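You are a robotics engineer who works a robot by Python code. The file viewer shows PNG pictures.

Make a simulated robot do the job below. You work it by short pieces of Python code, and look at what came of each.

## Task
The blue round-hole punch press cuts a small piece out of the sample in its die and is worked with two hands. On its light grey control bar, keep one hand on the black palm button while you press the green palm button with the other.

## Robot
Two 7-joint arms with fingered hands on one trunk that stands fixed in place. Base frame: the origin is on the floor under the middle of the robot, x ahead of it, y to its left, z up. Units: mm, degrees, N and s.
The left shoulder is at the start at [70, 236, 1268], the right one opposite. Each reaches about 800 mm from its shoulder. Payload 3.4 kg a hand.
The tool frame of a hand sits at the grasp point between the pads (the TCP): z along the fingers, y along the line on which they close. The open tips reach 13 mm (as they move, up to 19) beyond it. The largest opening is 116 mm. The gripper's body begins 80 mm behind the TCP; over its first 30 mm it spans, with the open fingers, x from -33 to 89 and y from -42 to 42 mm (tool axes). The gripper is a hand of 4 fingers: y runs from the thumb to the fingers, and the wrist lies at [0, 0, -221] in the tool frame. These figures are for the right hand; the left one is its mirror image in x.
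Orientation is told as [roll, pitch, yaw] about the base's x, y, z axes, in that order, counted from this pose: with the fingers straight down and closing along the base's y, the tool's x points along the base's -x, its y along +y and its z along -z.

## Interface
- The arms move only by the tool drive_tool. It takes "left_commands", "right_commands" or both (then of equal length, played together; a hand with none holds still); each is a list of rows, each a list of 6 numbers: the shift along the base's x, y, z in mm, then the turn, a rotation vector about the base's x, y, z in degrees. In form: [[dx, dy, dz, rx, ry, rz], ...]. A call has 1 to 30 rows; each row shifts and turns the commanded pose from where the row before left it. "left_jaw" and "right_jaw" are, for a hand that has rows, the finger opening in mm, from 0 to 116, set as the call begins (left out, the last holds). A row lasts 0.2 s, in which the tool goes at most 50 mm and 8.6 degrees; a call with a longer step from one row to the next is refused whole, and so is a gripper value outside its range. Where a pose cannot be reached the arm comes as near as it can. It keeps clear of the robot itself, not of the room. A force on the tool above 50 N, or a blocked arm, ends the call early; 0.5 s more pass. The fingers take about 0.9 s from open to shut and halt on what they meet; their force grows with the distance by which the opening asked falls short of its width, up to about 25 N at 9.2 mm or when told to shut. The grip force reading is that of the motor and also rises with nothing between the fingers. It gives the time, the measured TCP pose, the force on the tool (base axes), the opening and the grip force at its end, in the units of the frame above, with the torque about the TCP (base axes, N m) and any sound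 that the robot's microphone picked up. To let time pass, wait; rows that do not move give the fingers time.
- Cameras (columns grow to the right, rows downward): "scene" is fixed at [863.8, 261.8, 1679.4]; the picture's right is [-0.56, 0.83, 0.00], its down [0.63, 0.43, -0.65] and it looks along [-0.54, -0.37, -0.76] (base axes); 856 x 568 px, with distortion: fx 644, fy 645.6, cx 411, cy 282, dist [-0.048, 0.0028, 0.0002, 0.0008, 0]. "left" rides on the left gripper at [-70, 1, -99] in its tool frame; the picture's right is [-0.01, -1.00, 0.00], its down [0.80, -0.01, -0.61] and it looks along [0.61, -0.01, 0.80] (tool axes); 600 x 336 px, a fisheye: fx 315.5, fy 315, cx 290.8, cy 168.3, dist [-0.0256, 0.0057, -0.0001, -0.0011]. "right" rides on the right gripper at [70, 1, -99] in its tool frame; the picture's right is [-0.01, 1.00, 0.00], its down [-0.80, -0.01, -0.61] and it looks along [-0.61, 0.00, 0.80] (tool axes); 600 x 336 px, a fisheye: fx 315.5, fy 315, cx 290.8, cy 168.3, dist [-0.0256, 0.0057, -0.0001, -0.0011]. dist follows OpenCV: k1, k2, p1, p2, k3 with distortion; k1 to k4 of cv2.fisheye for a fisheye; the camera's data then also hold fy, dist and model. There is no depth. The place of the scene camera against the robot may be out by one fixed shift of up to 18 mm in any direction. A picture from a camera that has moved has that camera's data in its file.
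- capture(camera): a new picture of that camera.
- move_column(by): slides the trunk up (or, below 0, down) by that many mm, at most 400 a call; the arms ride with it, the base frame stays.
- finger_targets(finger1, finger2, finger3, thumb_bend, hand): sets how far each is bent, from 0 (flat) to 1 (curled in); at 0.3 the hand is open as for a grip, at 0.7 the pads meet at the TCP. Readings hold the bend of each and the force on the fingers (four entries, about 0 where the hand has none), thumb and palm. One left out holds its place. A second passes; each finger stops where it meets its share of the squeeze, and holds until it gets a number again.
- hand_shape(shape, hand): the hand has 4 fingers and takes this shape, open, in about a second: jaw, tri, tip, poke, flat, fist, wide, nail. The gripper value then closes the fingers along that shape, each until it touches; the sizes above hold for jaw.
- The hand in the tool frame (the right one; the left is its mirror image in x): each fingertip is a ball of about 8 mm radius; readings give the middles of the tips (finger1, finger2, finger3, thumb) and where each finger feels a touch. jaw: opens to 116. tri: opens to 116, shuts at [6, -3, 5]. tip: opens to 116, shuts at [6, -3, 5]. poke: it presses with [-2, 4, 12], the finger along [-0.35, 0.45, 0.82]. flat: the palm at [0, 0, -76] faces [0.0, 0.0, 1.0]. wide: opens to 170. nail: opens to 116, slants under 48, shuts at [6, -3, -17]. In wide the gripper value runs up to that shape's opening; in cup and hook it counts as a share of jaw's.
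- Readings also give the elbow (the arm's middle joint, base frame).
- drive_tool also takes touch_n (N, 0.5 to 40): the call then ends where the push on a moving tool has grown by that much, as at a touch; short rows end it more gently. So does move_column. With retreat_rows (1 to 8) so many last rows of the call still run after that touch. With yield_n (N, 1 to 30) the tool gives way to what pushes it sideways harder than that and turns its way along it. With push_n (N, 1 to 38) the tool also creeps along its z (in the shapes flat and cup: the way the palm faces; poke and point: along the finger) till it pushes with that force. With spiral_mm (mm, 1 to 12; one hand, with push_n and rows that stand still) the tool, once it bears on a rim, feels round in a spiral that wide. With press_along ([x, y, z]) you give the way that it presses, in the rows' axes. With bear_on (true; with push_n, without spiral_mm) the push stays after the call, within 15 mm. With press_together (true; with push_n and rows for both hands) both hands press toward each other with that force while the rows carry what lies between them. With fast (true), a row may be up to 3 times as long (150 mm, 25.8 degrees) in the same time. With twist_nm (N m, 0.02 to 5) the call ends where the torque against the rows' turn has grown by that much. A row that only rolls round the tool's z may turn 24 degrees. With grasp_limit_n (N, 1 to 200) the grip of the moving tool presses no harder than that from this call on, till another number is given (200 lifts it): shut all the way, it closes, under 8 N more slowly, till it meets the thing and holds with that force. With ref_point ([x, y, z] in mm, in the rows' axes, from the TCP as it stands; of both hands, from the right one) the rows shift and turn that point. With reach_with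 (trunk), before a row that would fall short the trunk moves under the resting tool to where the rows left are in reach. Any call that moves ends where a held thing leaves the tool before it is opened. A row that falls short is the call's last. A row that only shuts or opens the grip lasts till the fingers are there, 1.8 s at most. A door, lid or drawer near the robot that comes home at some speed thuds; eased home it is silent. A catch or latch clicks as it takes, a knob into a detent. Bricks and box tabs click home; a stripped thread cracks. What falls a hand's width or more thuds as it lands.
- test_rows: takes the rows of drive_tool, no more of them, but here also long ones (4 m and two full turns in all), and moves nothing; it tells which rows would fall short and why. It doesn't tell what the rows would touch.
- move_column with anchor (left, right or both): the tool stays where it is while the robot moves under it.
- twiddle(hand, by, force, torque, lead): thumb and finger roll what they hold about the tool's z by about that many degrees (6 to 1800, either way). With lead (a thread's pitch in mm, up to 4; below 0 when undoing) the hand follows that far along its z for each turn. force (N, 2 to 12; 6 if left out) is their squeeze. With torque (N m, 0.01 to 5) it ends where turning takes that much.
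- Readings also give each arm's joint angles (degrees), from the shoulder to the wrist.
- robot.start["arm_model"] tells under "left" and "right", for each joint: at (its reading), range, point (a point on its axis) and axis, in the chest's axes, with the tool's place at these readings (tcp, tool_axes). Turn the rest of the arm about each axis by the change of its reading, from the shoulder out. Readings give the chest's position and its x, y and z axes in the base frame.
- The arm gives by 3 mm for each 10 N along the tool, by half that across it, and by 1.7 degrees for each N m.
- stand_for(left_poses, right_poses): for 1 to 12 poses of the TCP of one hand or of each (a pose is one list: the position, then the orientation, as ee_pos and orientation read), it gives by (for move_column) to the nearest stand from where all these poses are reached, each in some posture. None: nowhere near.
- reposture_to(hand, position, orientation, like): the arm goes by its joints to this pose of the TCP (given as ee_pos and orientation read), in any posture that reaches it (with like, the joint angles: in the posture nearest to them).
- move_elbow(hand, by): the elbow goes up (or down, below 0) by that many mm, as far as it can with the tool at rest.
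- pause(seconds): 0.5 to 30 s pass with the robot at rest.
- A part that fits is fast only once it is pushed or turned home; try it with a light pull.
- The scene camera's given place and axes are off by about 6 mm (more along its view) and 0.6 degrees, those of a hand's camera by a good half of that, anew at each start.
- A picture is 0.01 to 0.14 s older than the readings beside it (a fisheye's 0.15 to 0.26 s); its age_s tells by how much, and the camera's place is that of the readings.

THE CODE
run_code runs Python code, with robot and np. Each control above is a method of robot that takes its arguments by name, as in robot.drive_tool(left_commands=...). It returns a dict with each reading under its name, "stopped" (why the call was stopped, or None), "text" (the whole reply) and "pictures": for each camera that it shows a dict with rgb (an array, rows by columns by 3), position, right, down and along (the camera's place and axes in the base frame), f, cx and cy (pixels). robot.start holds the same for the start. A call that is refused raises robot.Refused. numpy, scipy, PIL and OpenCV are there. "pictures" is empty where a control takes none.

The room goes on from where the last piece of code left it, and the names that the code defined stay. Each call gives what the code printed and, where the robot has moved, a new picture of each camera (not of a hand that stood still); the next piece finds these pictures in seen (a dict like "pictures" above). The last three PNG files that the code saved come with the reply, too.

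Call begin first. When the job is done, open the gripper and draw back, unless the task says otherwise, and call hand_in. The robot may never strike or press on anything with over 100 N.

Request:
begin()

```text
The code runs in /workdir/runs/start0.
time_s: 0.0
left_ee_pos: [458.5, 121.4, 1176.0]
left_orientation: [0.0, 0.1, 0.1]
left_wrist_force: [0.1, 0.1, 0.2]
left_moment: [0.01, 0.01, -0.01]
left_opening: 116.1
left_finger_force: 0.1
left_shape: jaw
left_bend: [0.3, 0.3, 0.3, 0.3]
left_finger forces: [0.0, 0.1, 0.0, 0.1, 0.1, 0.0]
left_fingertips: [[-19.6, 65.8, 5.1], [18.9, 65.6, 5.2], [19.5, -66.8, 4.9], [-19.0, -66.0, 4.7]]
left_joint angles: [98.7, 35.6, -78.0, 98.0, -80.3, 105.7, -25.5]
left_elbow: [305.8, 370.7, 1309.1]
right_ee_pos: [385.3, -276.6, 1240.8]
right_orientation: [0.0, -0.1, -0.1]
right_wrist_force: [0.7, 0.5, 0.6]
right_moment: [0.01, 0.0, 0.0]
right_opening: 115.8
right_finger_force: 0.1
right_shape: jaw
right_bend: [0.3, 0.3, 0.3, 0.3]
right_finger forces: [0.1, 0.1, 0.0, 0.0, 0.0, 0.0]
right_fingertips: [[19.1, 65.9, 4.7], [-19.0, 66.1, 4.1], [-19.5, -66.7, 4.7], [19.3, -66.6, 4.9]]
right_joint angles: [-4.3, 136.7, 22.1, 112.0, -41.8, 84.3, 121.0]
right_elbow: [112.8, -417.0, 1473.6]
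trunk travel left (down, up): [-775.0, 165.0]
chest position: [1.9, -1.5, 1268.1]
chest axes: [[1.0, -0.0002, -0.0024], [0.0002, 1.0, 0.0004], [0.0024, -0.0004, 1.0]]
at 0 s; pictures: scene, right, left
```

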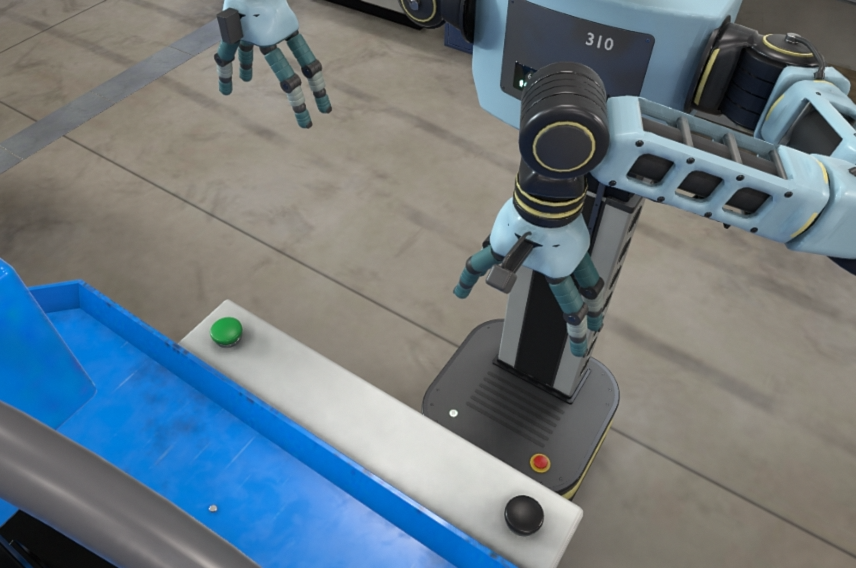

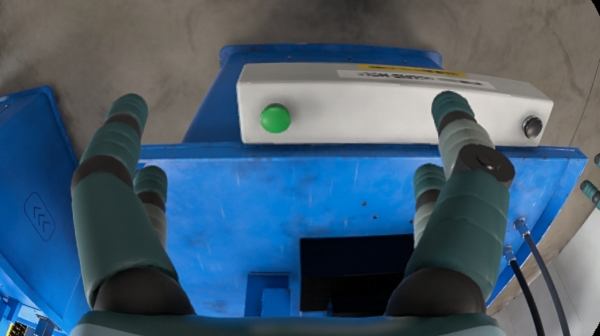

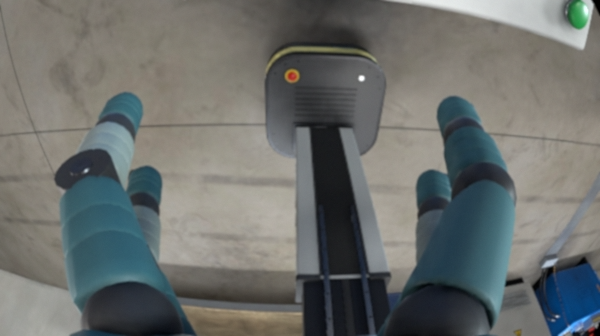

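```python
import cv2
from PIL import Image
print(robot.start.keys())
for k,p in robot.start['pictures'].items():
    print(k,{a:(b if a!='rgb' else b.shape) for a,b in p.items()})
print(robot.start['arm_model'])
for k,p in robot.start['pictures'].items():
    im=Image.fromarray(p['rgb']); s=2 if k=='scene' else 3
    im.resize((im.width*s,im.height*s),Image.LANCZOS).save(f'{k}_big.png')
```

```text
dict_keys(['stopped', 'text', 'time_s', 'left_ee_pos', 'left_orientation', 'left_wrist_force', 'left_moment', 'left_opening', 'left_finger_force', 'left_shape', 'left_bend', 'left_finger forces', 'left_fingertips', 'left_joint angles', 'left_elbow', 'right_ee_pos', 'right_orientation', 'right_wrist_force', 'right_moment', 'right_opening', 'right_finger_force', 'right_shape', 'right_bend', 'right_finger forces', 'right_fingertips', 'right_joint angles', 'right_elbow', 'trunk travel left (down, up)', 'chest position', 'chest axes', 'pictures', 'arm_model'])
scene {'position': array([ 863.8,  261.8, 1679.4]), 'right': array([-0.5633,  0.8263,  0.    ]), 'down': array([ 0.6271,  0.4275, -0.6512]), 'along': array([-0.5381, -0.3668, -0.7589]), 'f': 644.0, 'cx': 411.0, 'cy': 282.0, 'fy': 645.6, 'dist': array([-0.048 ,  0.0028,  0.0002,  0.0008,  0.    ]), 'model': 'radial', 'age_s': 0.123, 'rgb': (568, 856, 3)}
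right {'position': array([ 317.2, -276.8, 1338.4]), 'right': array([1.040e-02, 9.999e-01, 5.000e-04]), 'down': array([ 0.7937, -0.0085,  0.6083]), 'along': array([ 0.6083, -0.006 , -0.7937]), 'f': 315.5, 'cx': 290.8, 'cy': 168.3, 'fy': 315.0, 'dist': array([-0.0256,  0.0057, -0.0001, -0.0011]), 'model': 'fisheye', 'age_s': 0.232, 'rgb': (336, 600, 3)}
left {'position': array([ 529.3,  122.8, 1273.9]), 'right': array([ 0.0093, -1.    , -0.0024]), 'down': array([-0.7936, -0.0089,  0.6085]), 'along': array([-0.6085, -0.0038, -0.7936]), 'f': 315.5, 'cx': 290.8, 'cy': 168.3, 'fy': 315.0, 'dist': array([-0.0256,  0.0057, -0.0001, -0.0011]), 'model': 'fisheye', 'age_s': 0.213, 'rgb': (336, 600, 3)}
{'left': {'at': [98.71, 35.59, -77.99, 98.04, -80.34, 105.73, -25.47], 'range': [[-66.0, 170.0], [-23.0, 147.0], [-147.0, 147.0], [2.0, 144.0], [-164.0, 164.0], [-115.0, 115.0], [-172.0, 172.0]], 'point': [[66.9, 169.8, 0.2], [66.9, 236.7, 0.1], [132.8, 284.4, 10.4], [301.9, 373.1, 42.7], [366.9, 302.0, 74.0], [452.1, 122.7, 130.3], [452.4, 122.7, 75.3]], 'axis': [[0.0, -1.0, 0.0004], [-0.1539, 0.0004, 0.9881], [-0.8035, -0.5821, -0.1249], [0.2701, -0.1696, -0.9478], [-0.4129, 0.8688, -0.2731], [0.9028, 0.4301, 0.0033], [-0.0039, 0.0006, 1.0]], 'slides': [False, False, False, False, False, False, False], 'tcp': [453.0, 122.6, -91.1], 'tool_axes': [[-1.0, 0.0, -0.0039], [0.0, 1.0, -0.0006], [0.0039, -0.0006, -1.0]]}, 'right': {'at': [-4.3, 136.66, 22.13, 112.03, -41.77, 84.32, 120.97], 'range': [[-66.0, 170.0], [-23.0, 147.0], [-147.0, 147.0], [2.0, 144.0], [-164.0, 164.0], [-115.0, 115.0], [-172.0, 172.0]], 'point': [[66.9, -168.6, 0.3], [66.9, -235.5, 0.4], [71.3, -291.8, 59.9], [108.4, -415.3, 204.3], [202.9, -380.9, 216.3], [379.1, -275.4, 196.6], [379.4, -275.4, 141.6]], 'axis':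 [[0.0, -1.0, 0.0004], [-0.9974, 0.0, 0.0726], [0.0528, -0.686, 0.7257], [-0.3296, 0.674, 0.6611], [0.854, 0.5113, -0.0956], [-0.5139, 0.8578, -0.0027], [0.0043, -0.0005, -1.0]], 'slides': [False, False, False, False, False, False, False], 'tcp': [380.1, -275.5, -24.8], 'tool_axes': [[-1.0, 0.0008, -0.0043], [0.0008, 1.0, -0.0005], [0.0043, -0.0005, -1.0]]}}
at 0 s; pictures: scene_big.png, right_big.png, left_big.png
```

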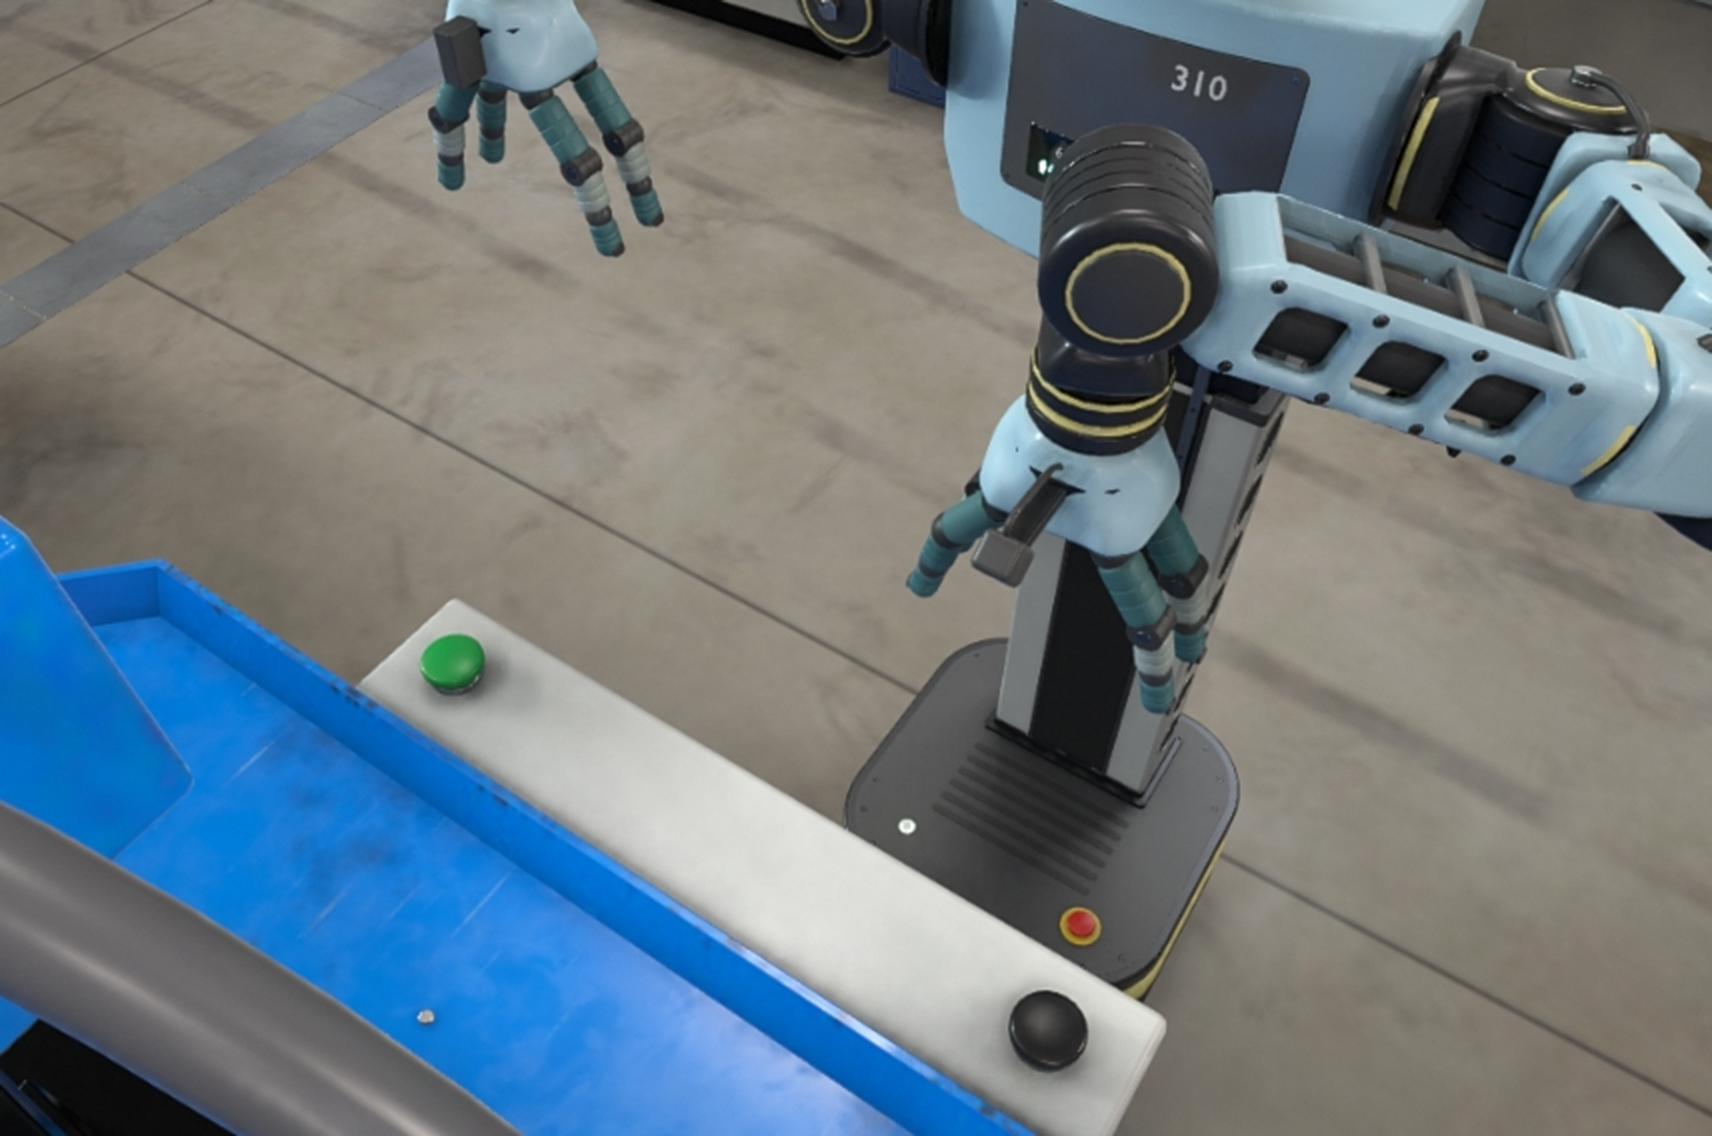

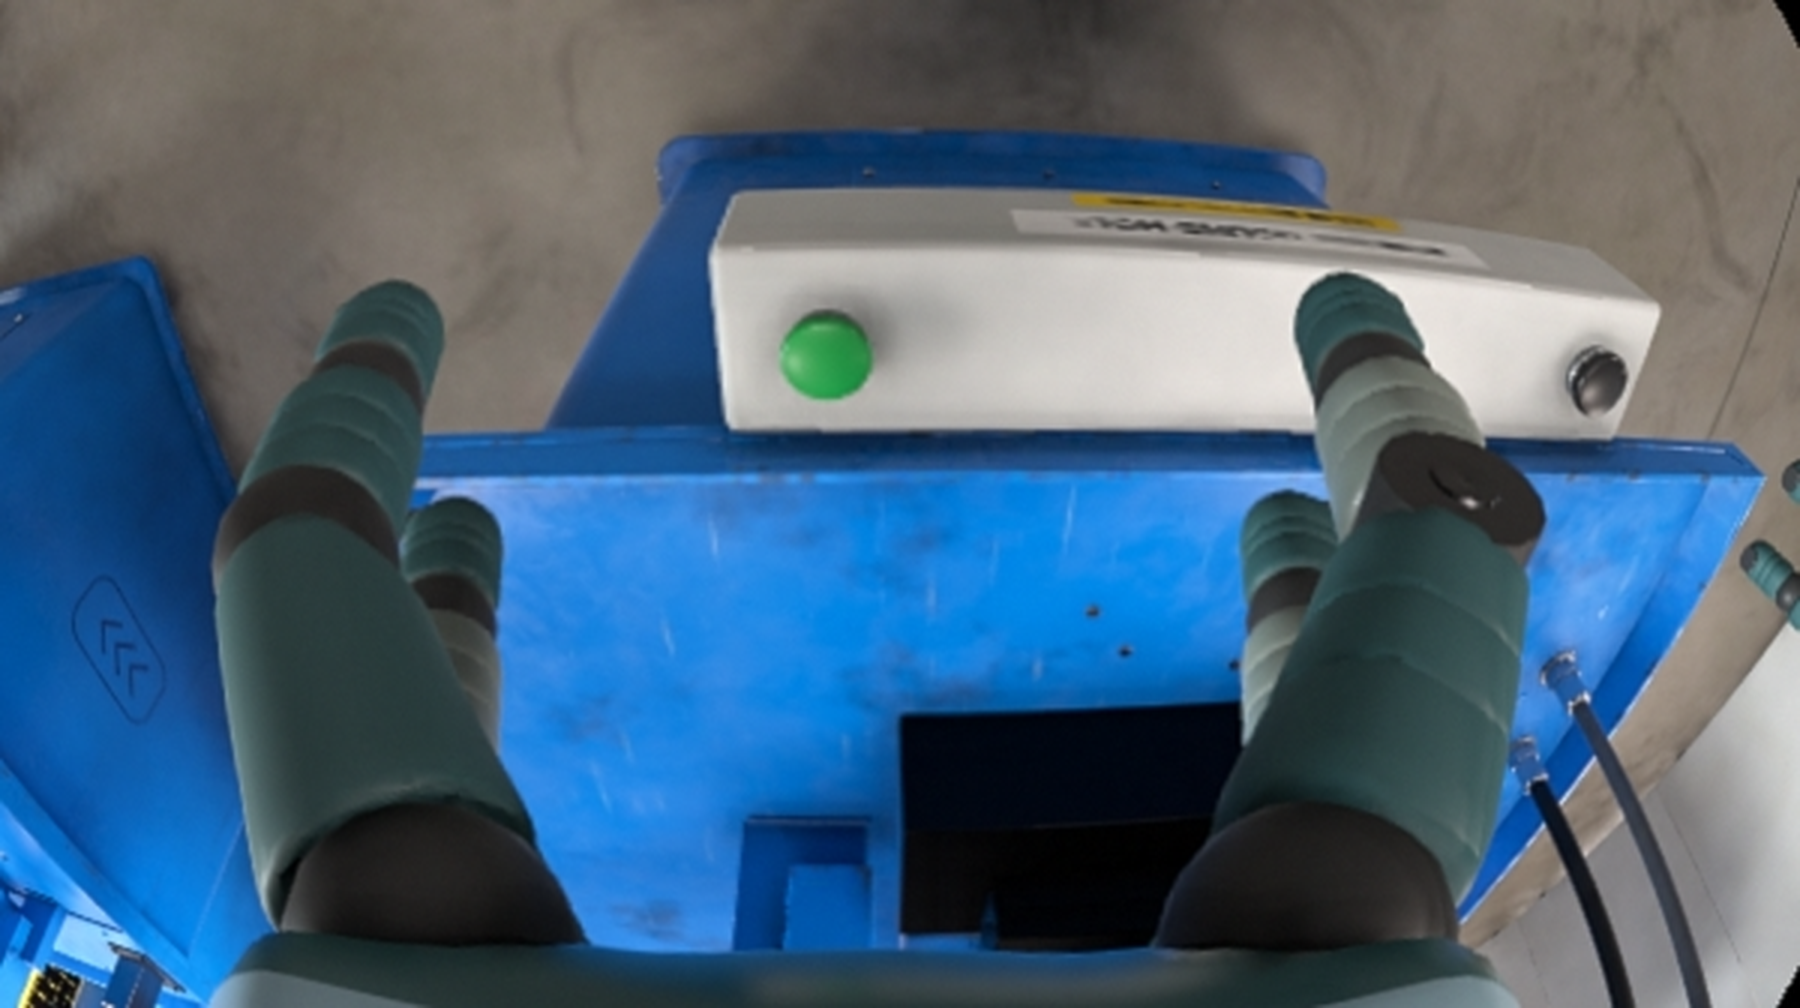

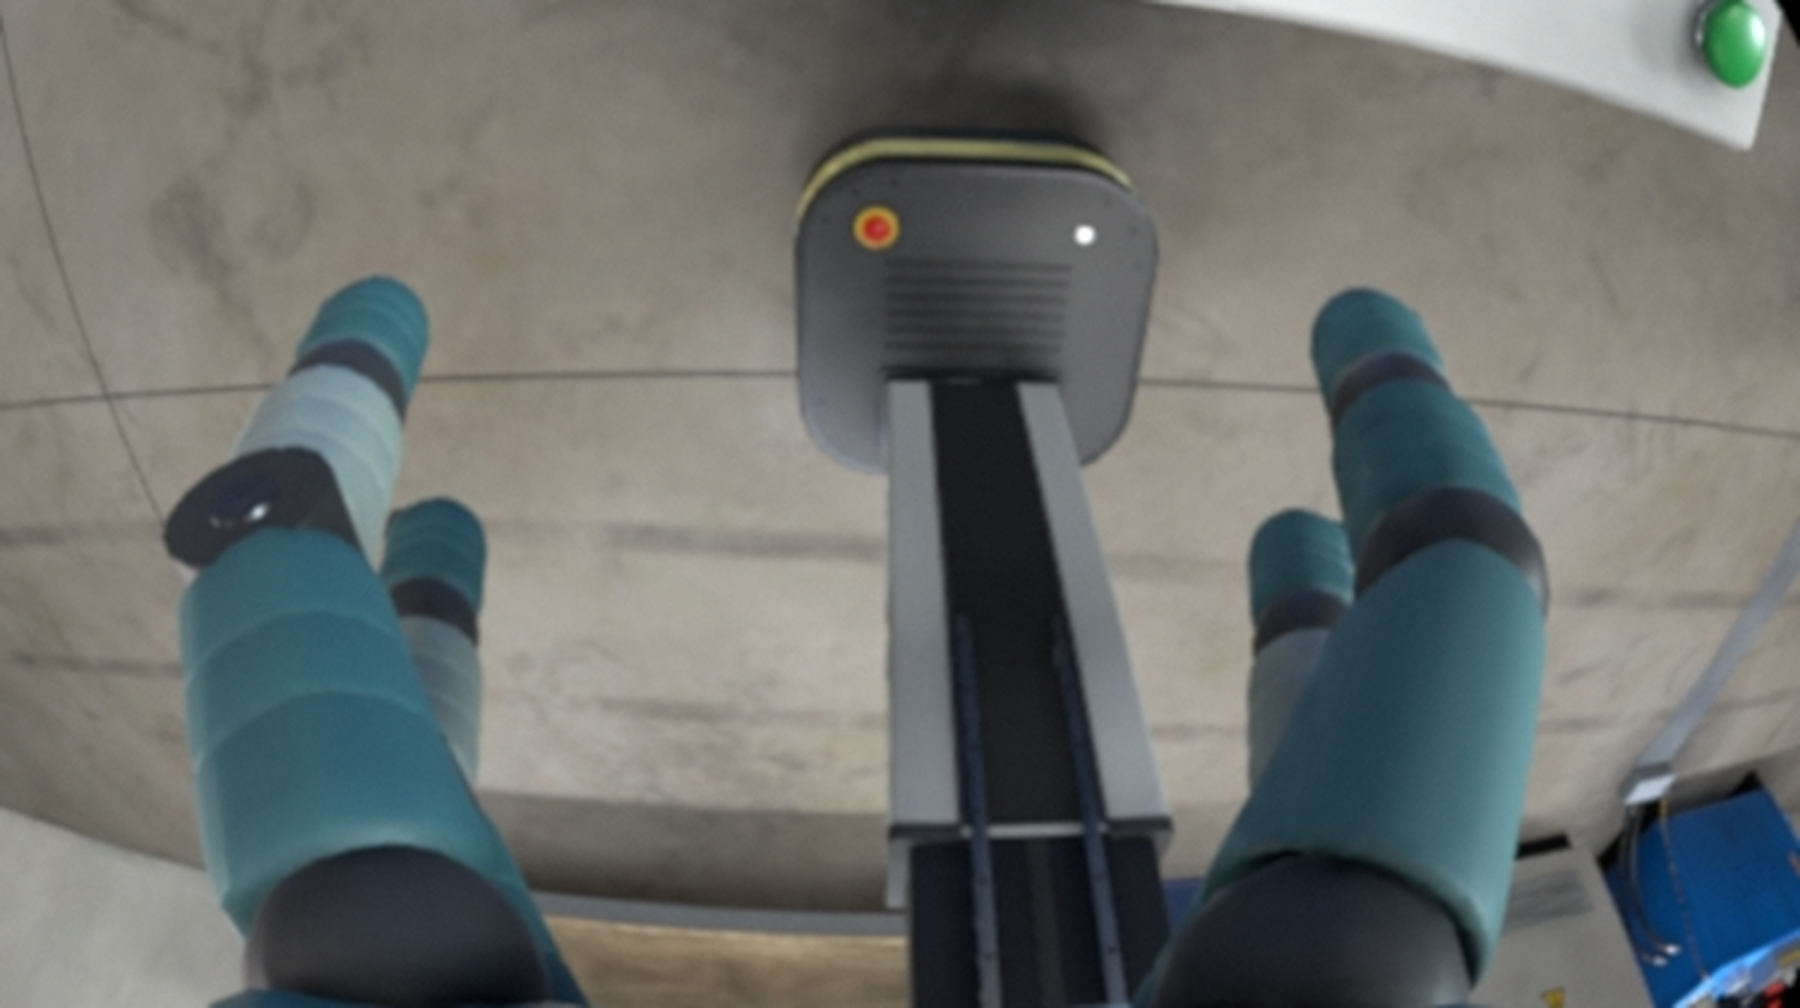

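```python
from scipy.spatial.transform import Rotation as Rot
def K(p): return np.array([[p['f'],0,p['cx']],[0,p['fy'],p['cy']],[0,0,1.]])
def ray(p,u,v):
    pt=np.array([[[u,v]]],float)
    if p['model']=='fisheye': n=cv2.fisheye.undistortPoints(pt,K(p),np.array(p['dist'][:4],float))[0,0]
    else: n=cv2.undistortPoints(pt,K(p),np.array(p['dist'],float))[0,0]
    d=p['right']*n[0]+p['down']*n[1]+p['along']
    return np.array(p['position'],float),d/np.linalg.norm(d)
def proj(p,X):
    X=np.atleast_2d(np.array(X,float))-p['position']
    c=np.stack([X@p['right'],X@p['down'],X@p['along']],1)
    if p['model']=='fisheye': return cv2.fisheye.projectPoints(c[None],np.zeros(3),np.zeros(3),K(p),np.array(p['dist'][:4],float))[0][0]
    return cv2.projectPoints(c,np.zeros(3),np.zeros(3),K(p),np.array(p['dist'],float))[0][:,0]
def tri(rays):
    A=np.zeros((3,3));b=np.zeros(3)
    for o,d in rays:
        M=np.eye(3)-np.outer(d,d);A+=M;b+=M@o
    X=np.linalg.solve(A,b)
    return X.round(1),[round(float(np.linalg.norm(np.cross(X-o,d))),1) for o,d in rays]
def onz(r,z):
    o,d=r;return (o+d*(z-o[2])/d[2]).round(1)
P0=robot.start['pictures']
S,R,L=P0['scene'],P0['right'],P0['left']
print('green',tri([ray(S,226,329.5),ray(R,275.3,119),ray(L,578,14)]), tri([ray(S,226,329.5),ray(R,275.3,119)]),tri([ray(R,275.3,119),ray(L,578,14)]))
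print('black',tri([ray(S,524,513),ray(R,533.5,127)]))
print('bar corner front right',tri([ray(S,227,299.5),ray(R,237,84),ray(L,583,49)]))
print('bar corner front left',tri([ray(S,583,511),ray(R,553,102)]))
print('bar corner back right',tri([ray(S,179,343),ray(R,243,143)]))
print('slug',tri([ray(S,213,508),ray(R,364,203.5)]),tri([ray(S,213,508),ray(R,375,217)]))
```

```text
green (array([ 548.8, -298.4,  910.7]), [11.2, 4.4, 7.7]) (array([ 549.2, -298.1,  901.5]), [6.7, 6.7]) (array([ 548.3, -303.2,  915.3]), [1.7, 1.7])
black (array([547.6, 206.9, 905.8]), [5.0, 5.0])
bar corner front right (array([ 496.2, -355.4,  892. ]), [13.2, 5.1, 9.0])
bar corner front left (array([495.7, 265.9, 884.5]), [5.3, 5.3])
bar corner back right (array([ 601.7, -354. ,  885.5]), [9.2, 9.2])
slug (array([ 753.9, -126.1,  881.4]), [7.4, 7.4]) (array([ 758.7, -109.1,  916.4]), [7.0, 7.0])
at 0 s; pictures: none, as the robot has not moved
```

```python
def rows(d,rv=(0,0,0),n=None,step=35,astep=6):
    d=np.array(d,float);rv=np.array(rv,float)
    if n is None: n=int(max(1,np.ceil(np.linalg.norm(d)/step),np.ceil(np.linalg.norm(rv)/astep)))
    return [list(np.r_[d/n,rv/n]) for _ in range(n)]
def show(r,keys=('ee_pos','orientation','wrist_force','moment','joint angles','elbow')):
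    print('stopped:',r['stopped'],'t',r.get('time_s'))
    for h in ('left','right'):
        print(h,{k:r.get(f'{h}_{k}') for k in keys})
    for l in r['text'].splitlines():
        if 'sound' in l.lower() or 'hear' in l.lower(): print('  ',l)
rr=rows([0,100,0],[0,-35,0])
print(robot.test_rows(right_commands=rr)['text'])
r=robot.drive_tool(right_commands=rr)
print(r['text'])
```

```text
every row is in reach
right fingertips at the last pose, as now bent (base frame): [[372.0, -110.0, 1227.0], [403.0, -110.0, 1249.0], [403.0, -242.0, 1249.0], [372.0, -242.0, 1227.0]]
time_s: 2.6
left_ee_pos: [458.9, 122.9, 1175.3]
left_orientation: [0.0, 0.1, 0.1]
left_wrist_force: [0.6, 0.5, -0.2]
left_moment: [0.03, -0.01, -0.01]
left_opening: 116.1
left_finger_force: 0.1
left_shape: jaw
left_bend: [0.3, 0.3, 0.3, 0.3]
left_finger forces: [0.0, 0.0, 0.0, 0.0, 0.1, 0.0]
left_fingertips: [[-19.6, 65.8, 5.1], [18.9, 65.6, 5.2], [19.5, -66.8, 4.9], [-19.0, -66.0, 4.7]]
left_joint angles: [98.7, 35.6, -78.0, 98.0, -80.3, 105.8, -25.5]
left_elbow: [305.8, 370.7, 1309.1]
right_ee_pos: [385.9, -175.7, 1242.6]
right_orientation: [-0.1, -35.1, -0.1]
right_wrist_force: [0.4, 0.4, -0.3]
right_moment: [0.0, 0.01, -0.02]
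right_opening: 115.8
right_finger_force: 0.1
right_shape: jaw
right_bend: [0.3, 0.3, 0.3, 0.3]
right_finger forces: [0.1, 0.0, 0.0, 0.1, 0.0, 0.0]
right_fingertips: [[19.1, 65.9, 4.7], [-19.0, 66.1, 4.1], [-19.5, -66.7, 4.7], [19.3, -66.6, 4.9]]
right_joint angles: [7.0, 137.9, 33.4, 140.8, -64.5, 56.7, 158.8]
right_elbow: [68.6, -404.0, 1485.5]
right joints allow a turn about the tool's z of: [20.0, -340.0]
trunk travel left (down, up): [-775.0, 165.0]
chest position: [1.5, -1.3, 1268.1]
chest axes: [[1.0, 0.0, -0.0021], [0.0, 1.0, 0.0003], [0.0021, -0.0003, 1.0]]
at 3 s; pictures: scene, right
```

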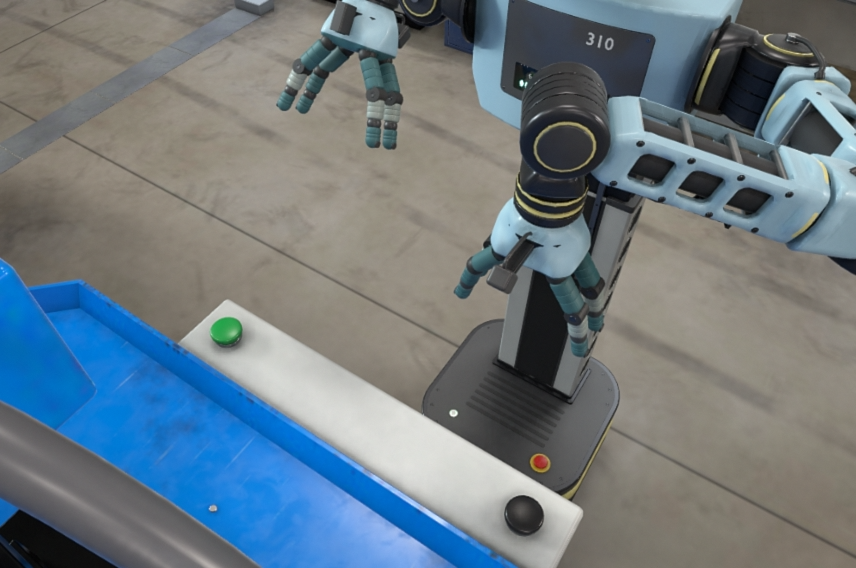

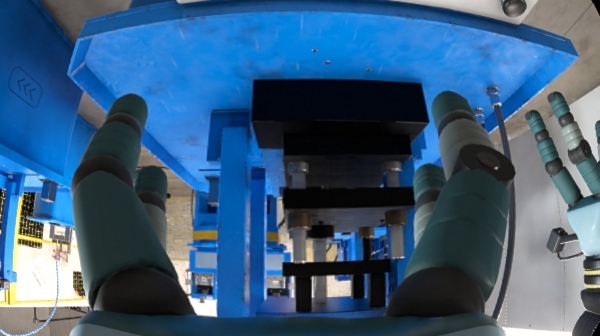

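```python
def big(p,name,box=None,s=3,gamma=1.0,flip=False):
    a=p['rgb']
    if gamma!=1: a=(255*(a/255.)**gamma).astype(np.uint8)
    im=Image.fromarray(a)
    if box: im=im.crop(box)
    im=im.resize((im.width*s,im.height*s),Image.LANCZOS)
    if flip: im=im.rotate(180)
    im.save(name)
R1=seen['right'];print({a:b for a,b in R1.items() if a!='rgb'})
big(R1,'a.png',None,3,0.6,True)
big(R1,'b.png',(230,30,450,330),4,0.5,True)
```

```text
{'position': array([ 272.5, -175.8, 1281.8]), 'right': array([0.0116, 0.9999, 0.0049]), 'down': array([ 0.3029, -0.0082,  0.9531]), 'along': array([ 0.9529, -0.0095, -0.3029]), 'f': 315.5, 'cx': 290.8, 'cy': 168.3, 'fy': 315.0, 'dist': array([-0.0256,  0.0057, -0.0001, -0.0011]), 'model': 'fisheye', 'age_s': 0.238}
at 3 s; pictures: a.png, b.png
```

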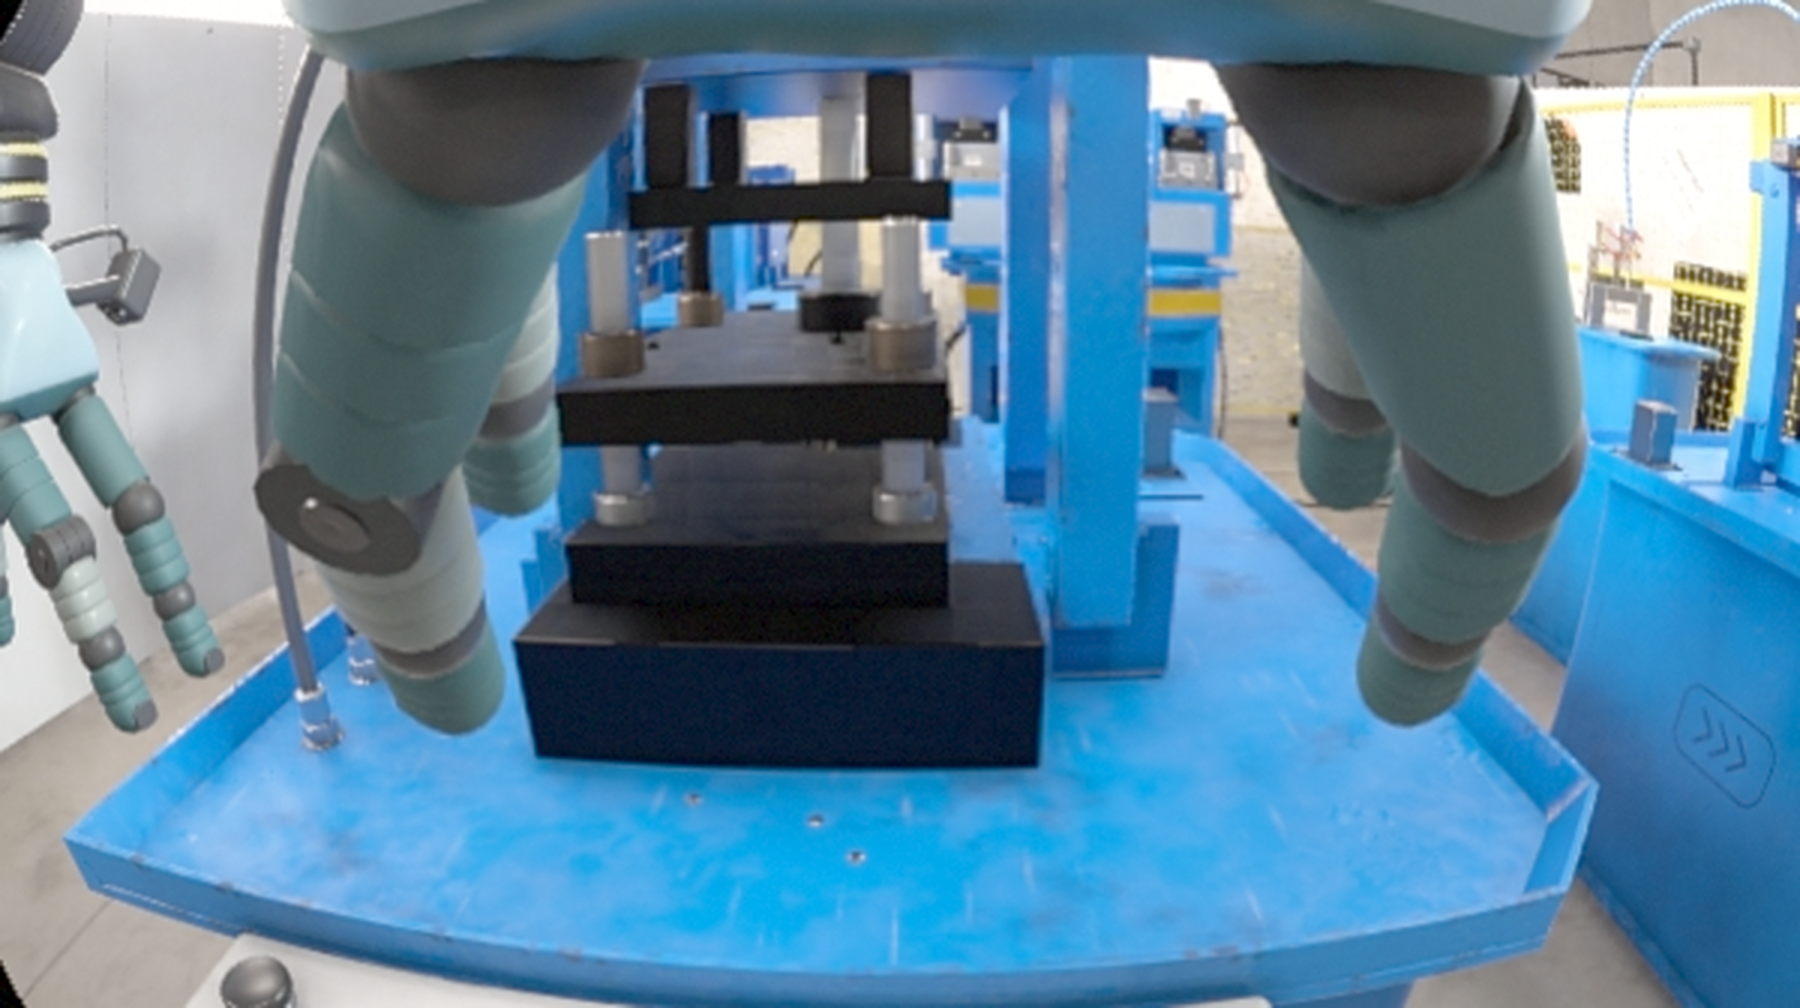

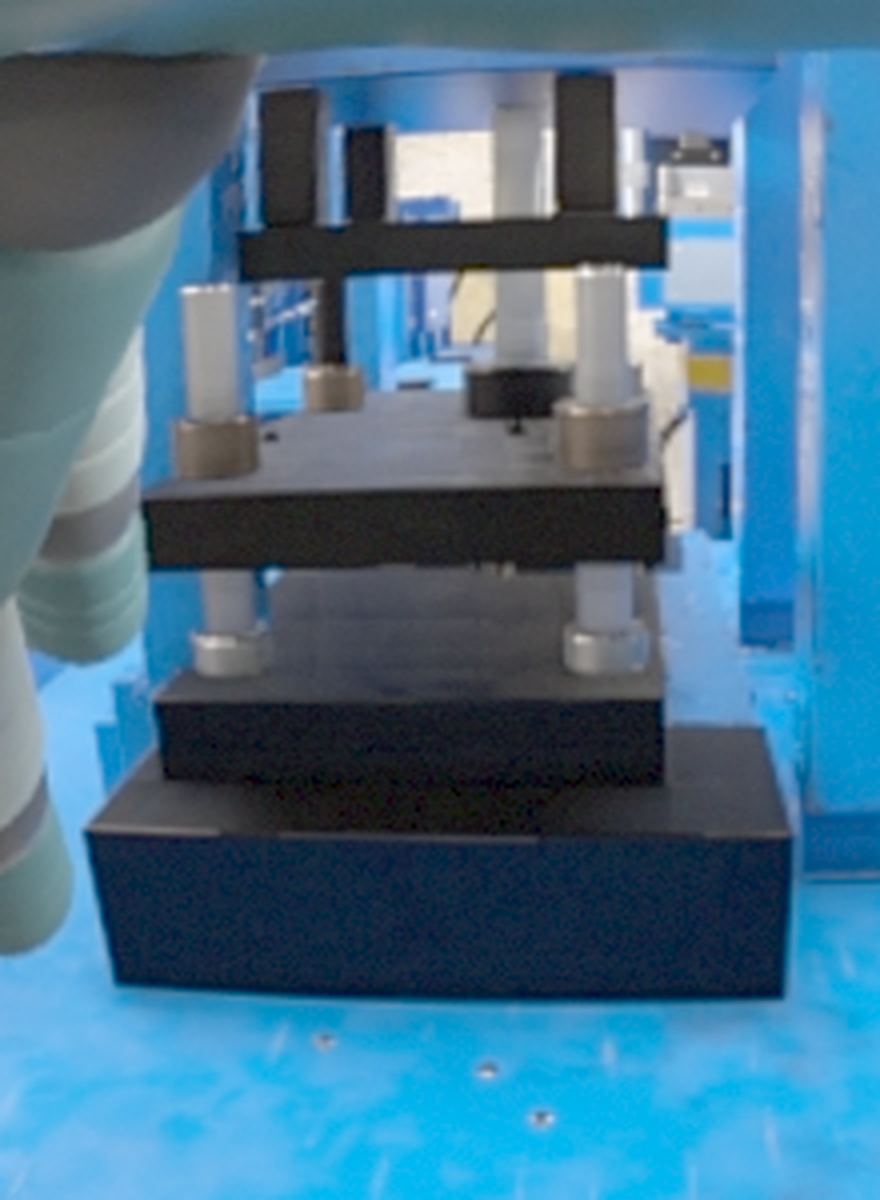

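```python
rr=rows([20,60,-170],[0,0,0])
t=robot.test_rows(right_commands=rr)['text'];print(t)
if t.startswith('every'):
    r=robot.drive_tool(right_commands=rr)
    show(r)
    R2=robot.capture(camera='right')['pictures']['right']
    big(R2,'a.png',None,3,0.6,True)
```

```text
right hand would fall short: row 2, 3, 4, 5, 6 (row 2: joint 4, 7 at its end (1 is at the shoulder); short by 9.0 mm and 0.0 degrees; another posture of the arm reaches the last pose; with reach_with the robot looks for a place from which the rows are in reach)
right fingertips at the last pose, as now bent (base frame): [[392.0, -50.0, 1057.0], [423.0, -50.0, 1079.0], [423.0, -182.0, 1079.0], [392.0, -182.0, 1057.0]]
at 3 s; pictures: scene
```

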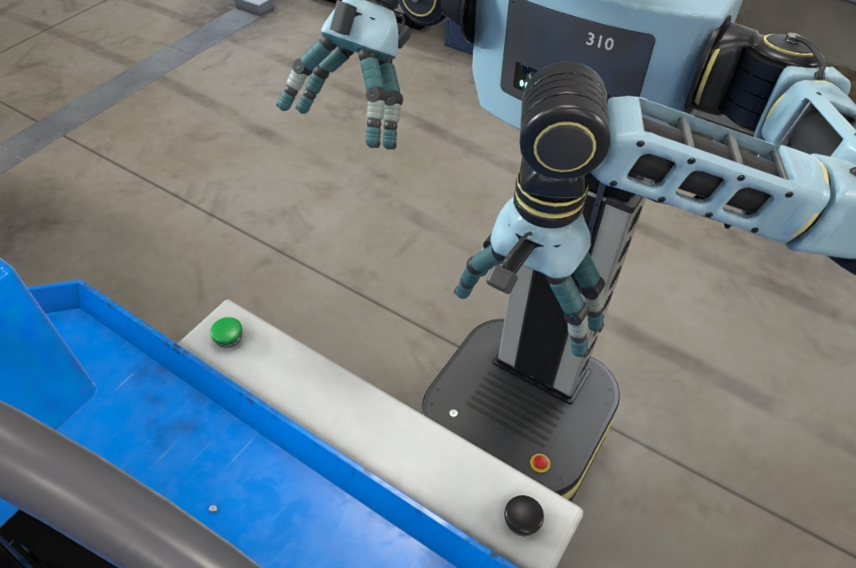

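```python
r=robot.move_column(by=-150)
show(r)
R2=robot.capture(camera='right')['pictures']['right']
big(R2,'a.png',None,3,0.6,True)
```

```text
stopped: None t 5.1
left {'ee_pos': [458.3, 122.8, 1025.3], 'orientation': [0.0, 0.1, 0.1], 'wrist_force': [0.4, 1.1, 0.0], 'moment': [-0.02, 0.02, -0.01], 'joint angles': [98.5, 35.5, -77.9, 97.9, -80.5, 105.8, -25.6], 'elbow': [306.6, 370.2, 1161.5]}
right {'ee_pos': [385.1, -175.4, 1091.6], 'orientation': [-0.1, -35.1, -0.1], 'wrist_force': [-0.2, -0.4, -0.2], 'moment': [0.0, -0.01, -0.01], 'joint angles': [6.9, 137.6, 33.6, 140.9, -64.6, 57.0, 158.9], 'elbow': [66.6, -409.4, 1334.9]}
at 5 s; pictures: scene, right, left, a.png
```

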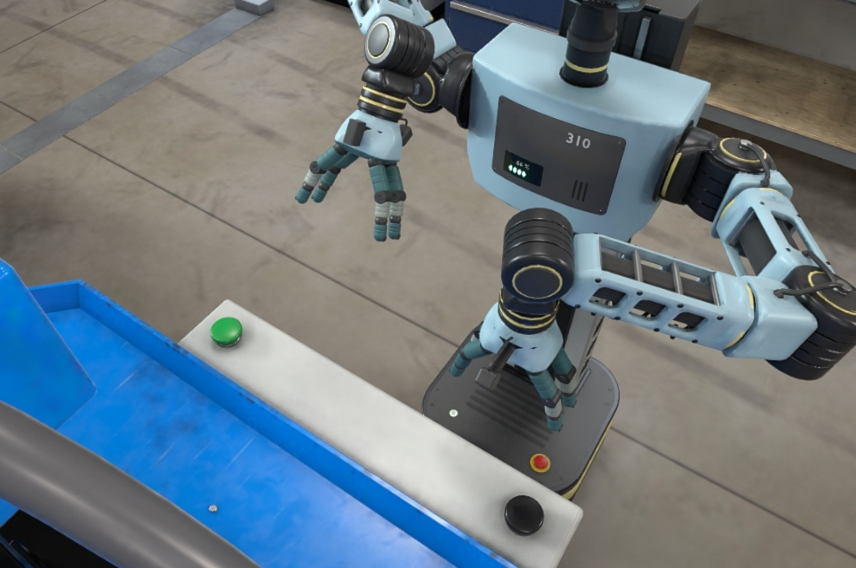

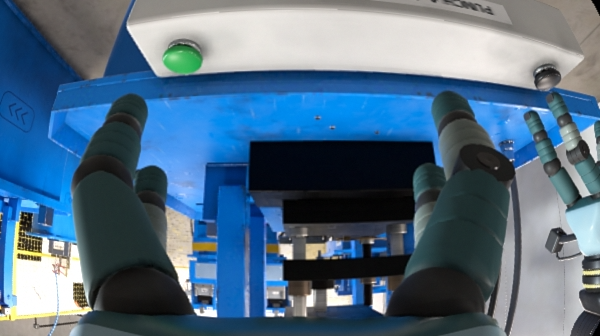

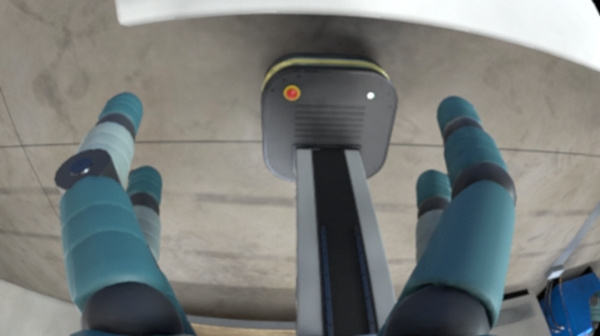

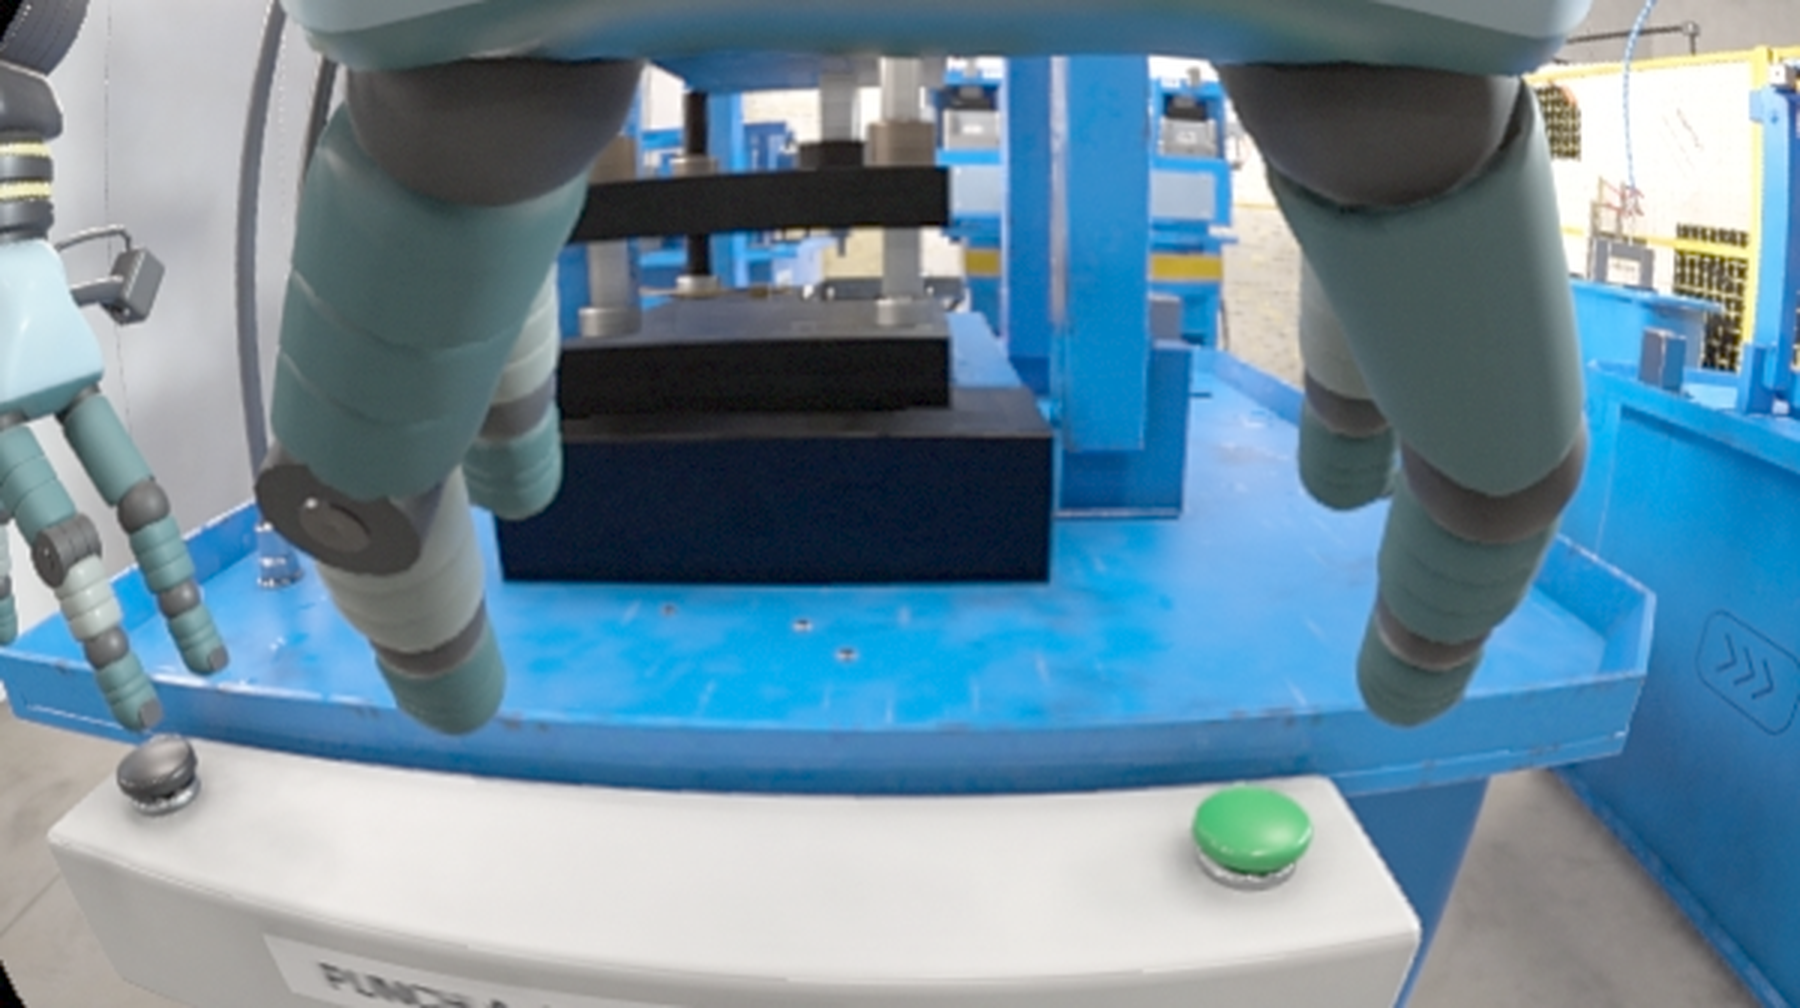

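```python
big(R2,'b.png',(260,200,400,300),10,0.6,True)
print('green',tri([ray(R,275.3,119),ray(R2,182.5,60.5)]))
print('black',tri([ray(R,533.5,127),ray(R2,547.5,80)]),tri([ray(R,533.5,127),ray(R2,547.5,80),ray(R1,514,9)]))
print('punch tip',ray(R2,320,251))
rr=rows([0,0,0],[0,35,0])
t=robot.test_rows(right_commands=rr)['text'];print(t)
if t.startswith('every'):
    r=robot.drive_tool(right_commands=rr)
    show(r)
    R3=robot.capture(camera='right')['pictures']['right']
    big(R3,'a.png',None,3,1,True)
```

```text
green (array([ 548.7, -301.9,  912.7]), [1.1, 1.1])
black (array([544.7, 189.8, 916.8]), [0.3, 0.3]) (array([547.9, 192.2, 916.5]), [2.7, 1.7, 4.3])
punch tip (array([ 271.3, -174.3, 1132.8]), array([ 0.9957648 ,  0.08137558, -0.0427841 ]))
every row is in reach
right fingertips at the last pose, as now bent (base frame): [[366.0, -110.0, 1086.0], [404.0, -110.0, 1086.0], [404.0, -242.0, 1086.0], [366.0, -242.0, 1086.0]]
stopped: None t 6.9
left {'ee_pos': [458.0, 122.6, 1025.1], 'orientation': [0.0, 0.1, 0.1], 'wrist_force': [0.1, -0.9, 0.2], 'moment': [-0.01, 0.0, 0.03], 'joint angles': [98.6, 35.6, -77.8, 98.1, -80.4, 105.8, -25.5], 'elbow': [304.1, 372.2, 1159.8]}
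right {'ee_pos': [384.9, -175.3, 1091.5], 'orientation': [-0.1, 0.1, 0.0], 'wrist_force': [-0.1, 0.0, 1.0], 'moment': [-0.03, -0.05, 0.0], 'joint angles': [-23.2, 139.2, 49.6, 111.5, -43.9, 86.2, 141.0], 'elbow': [172.7, -396.7, 1314.4]}
at 7 s; pictures: scene, right, b.png, a.png
```

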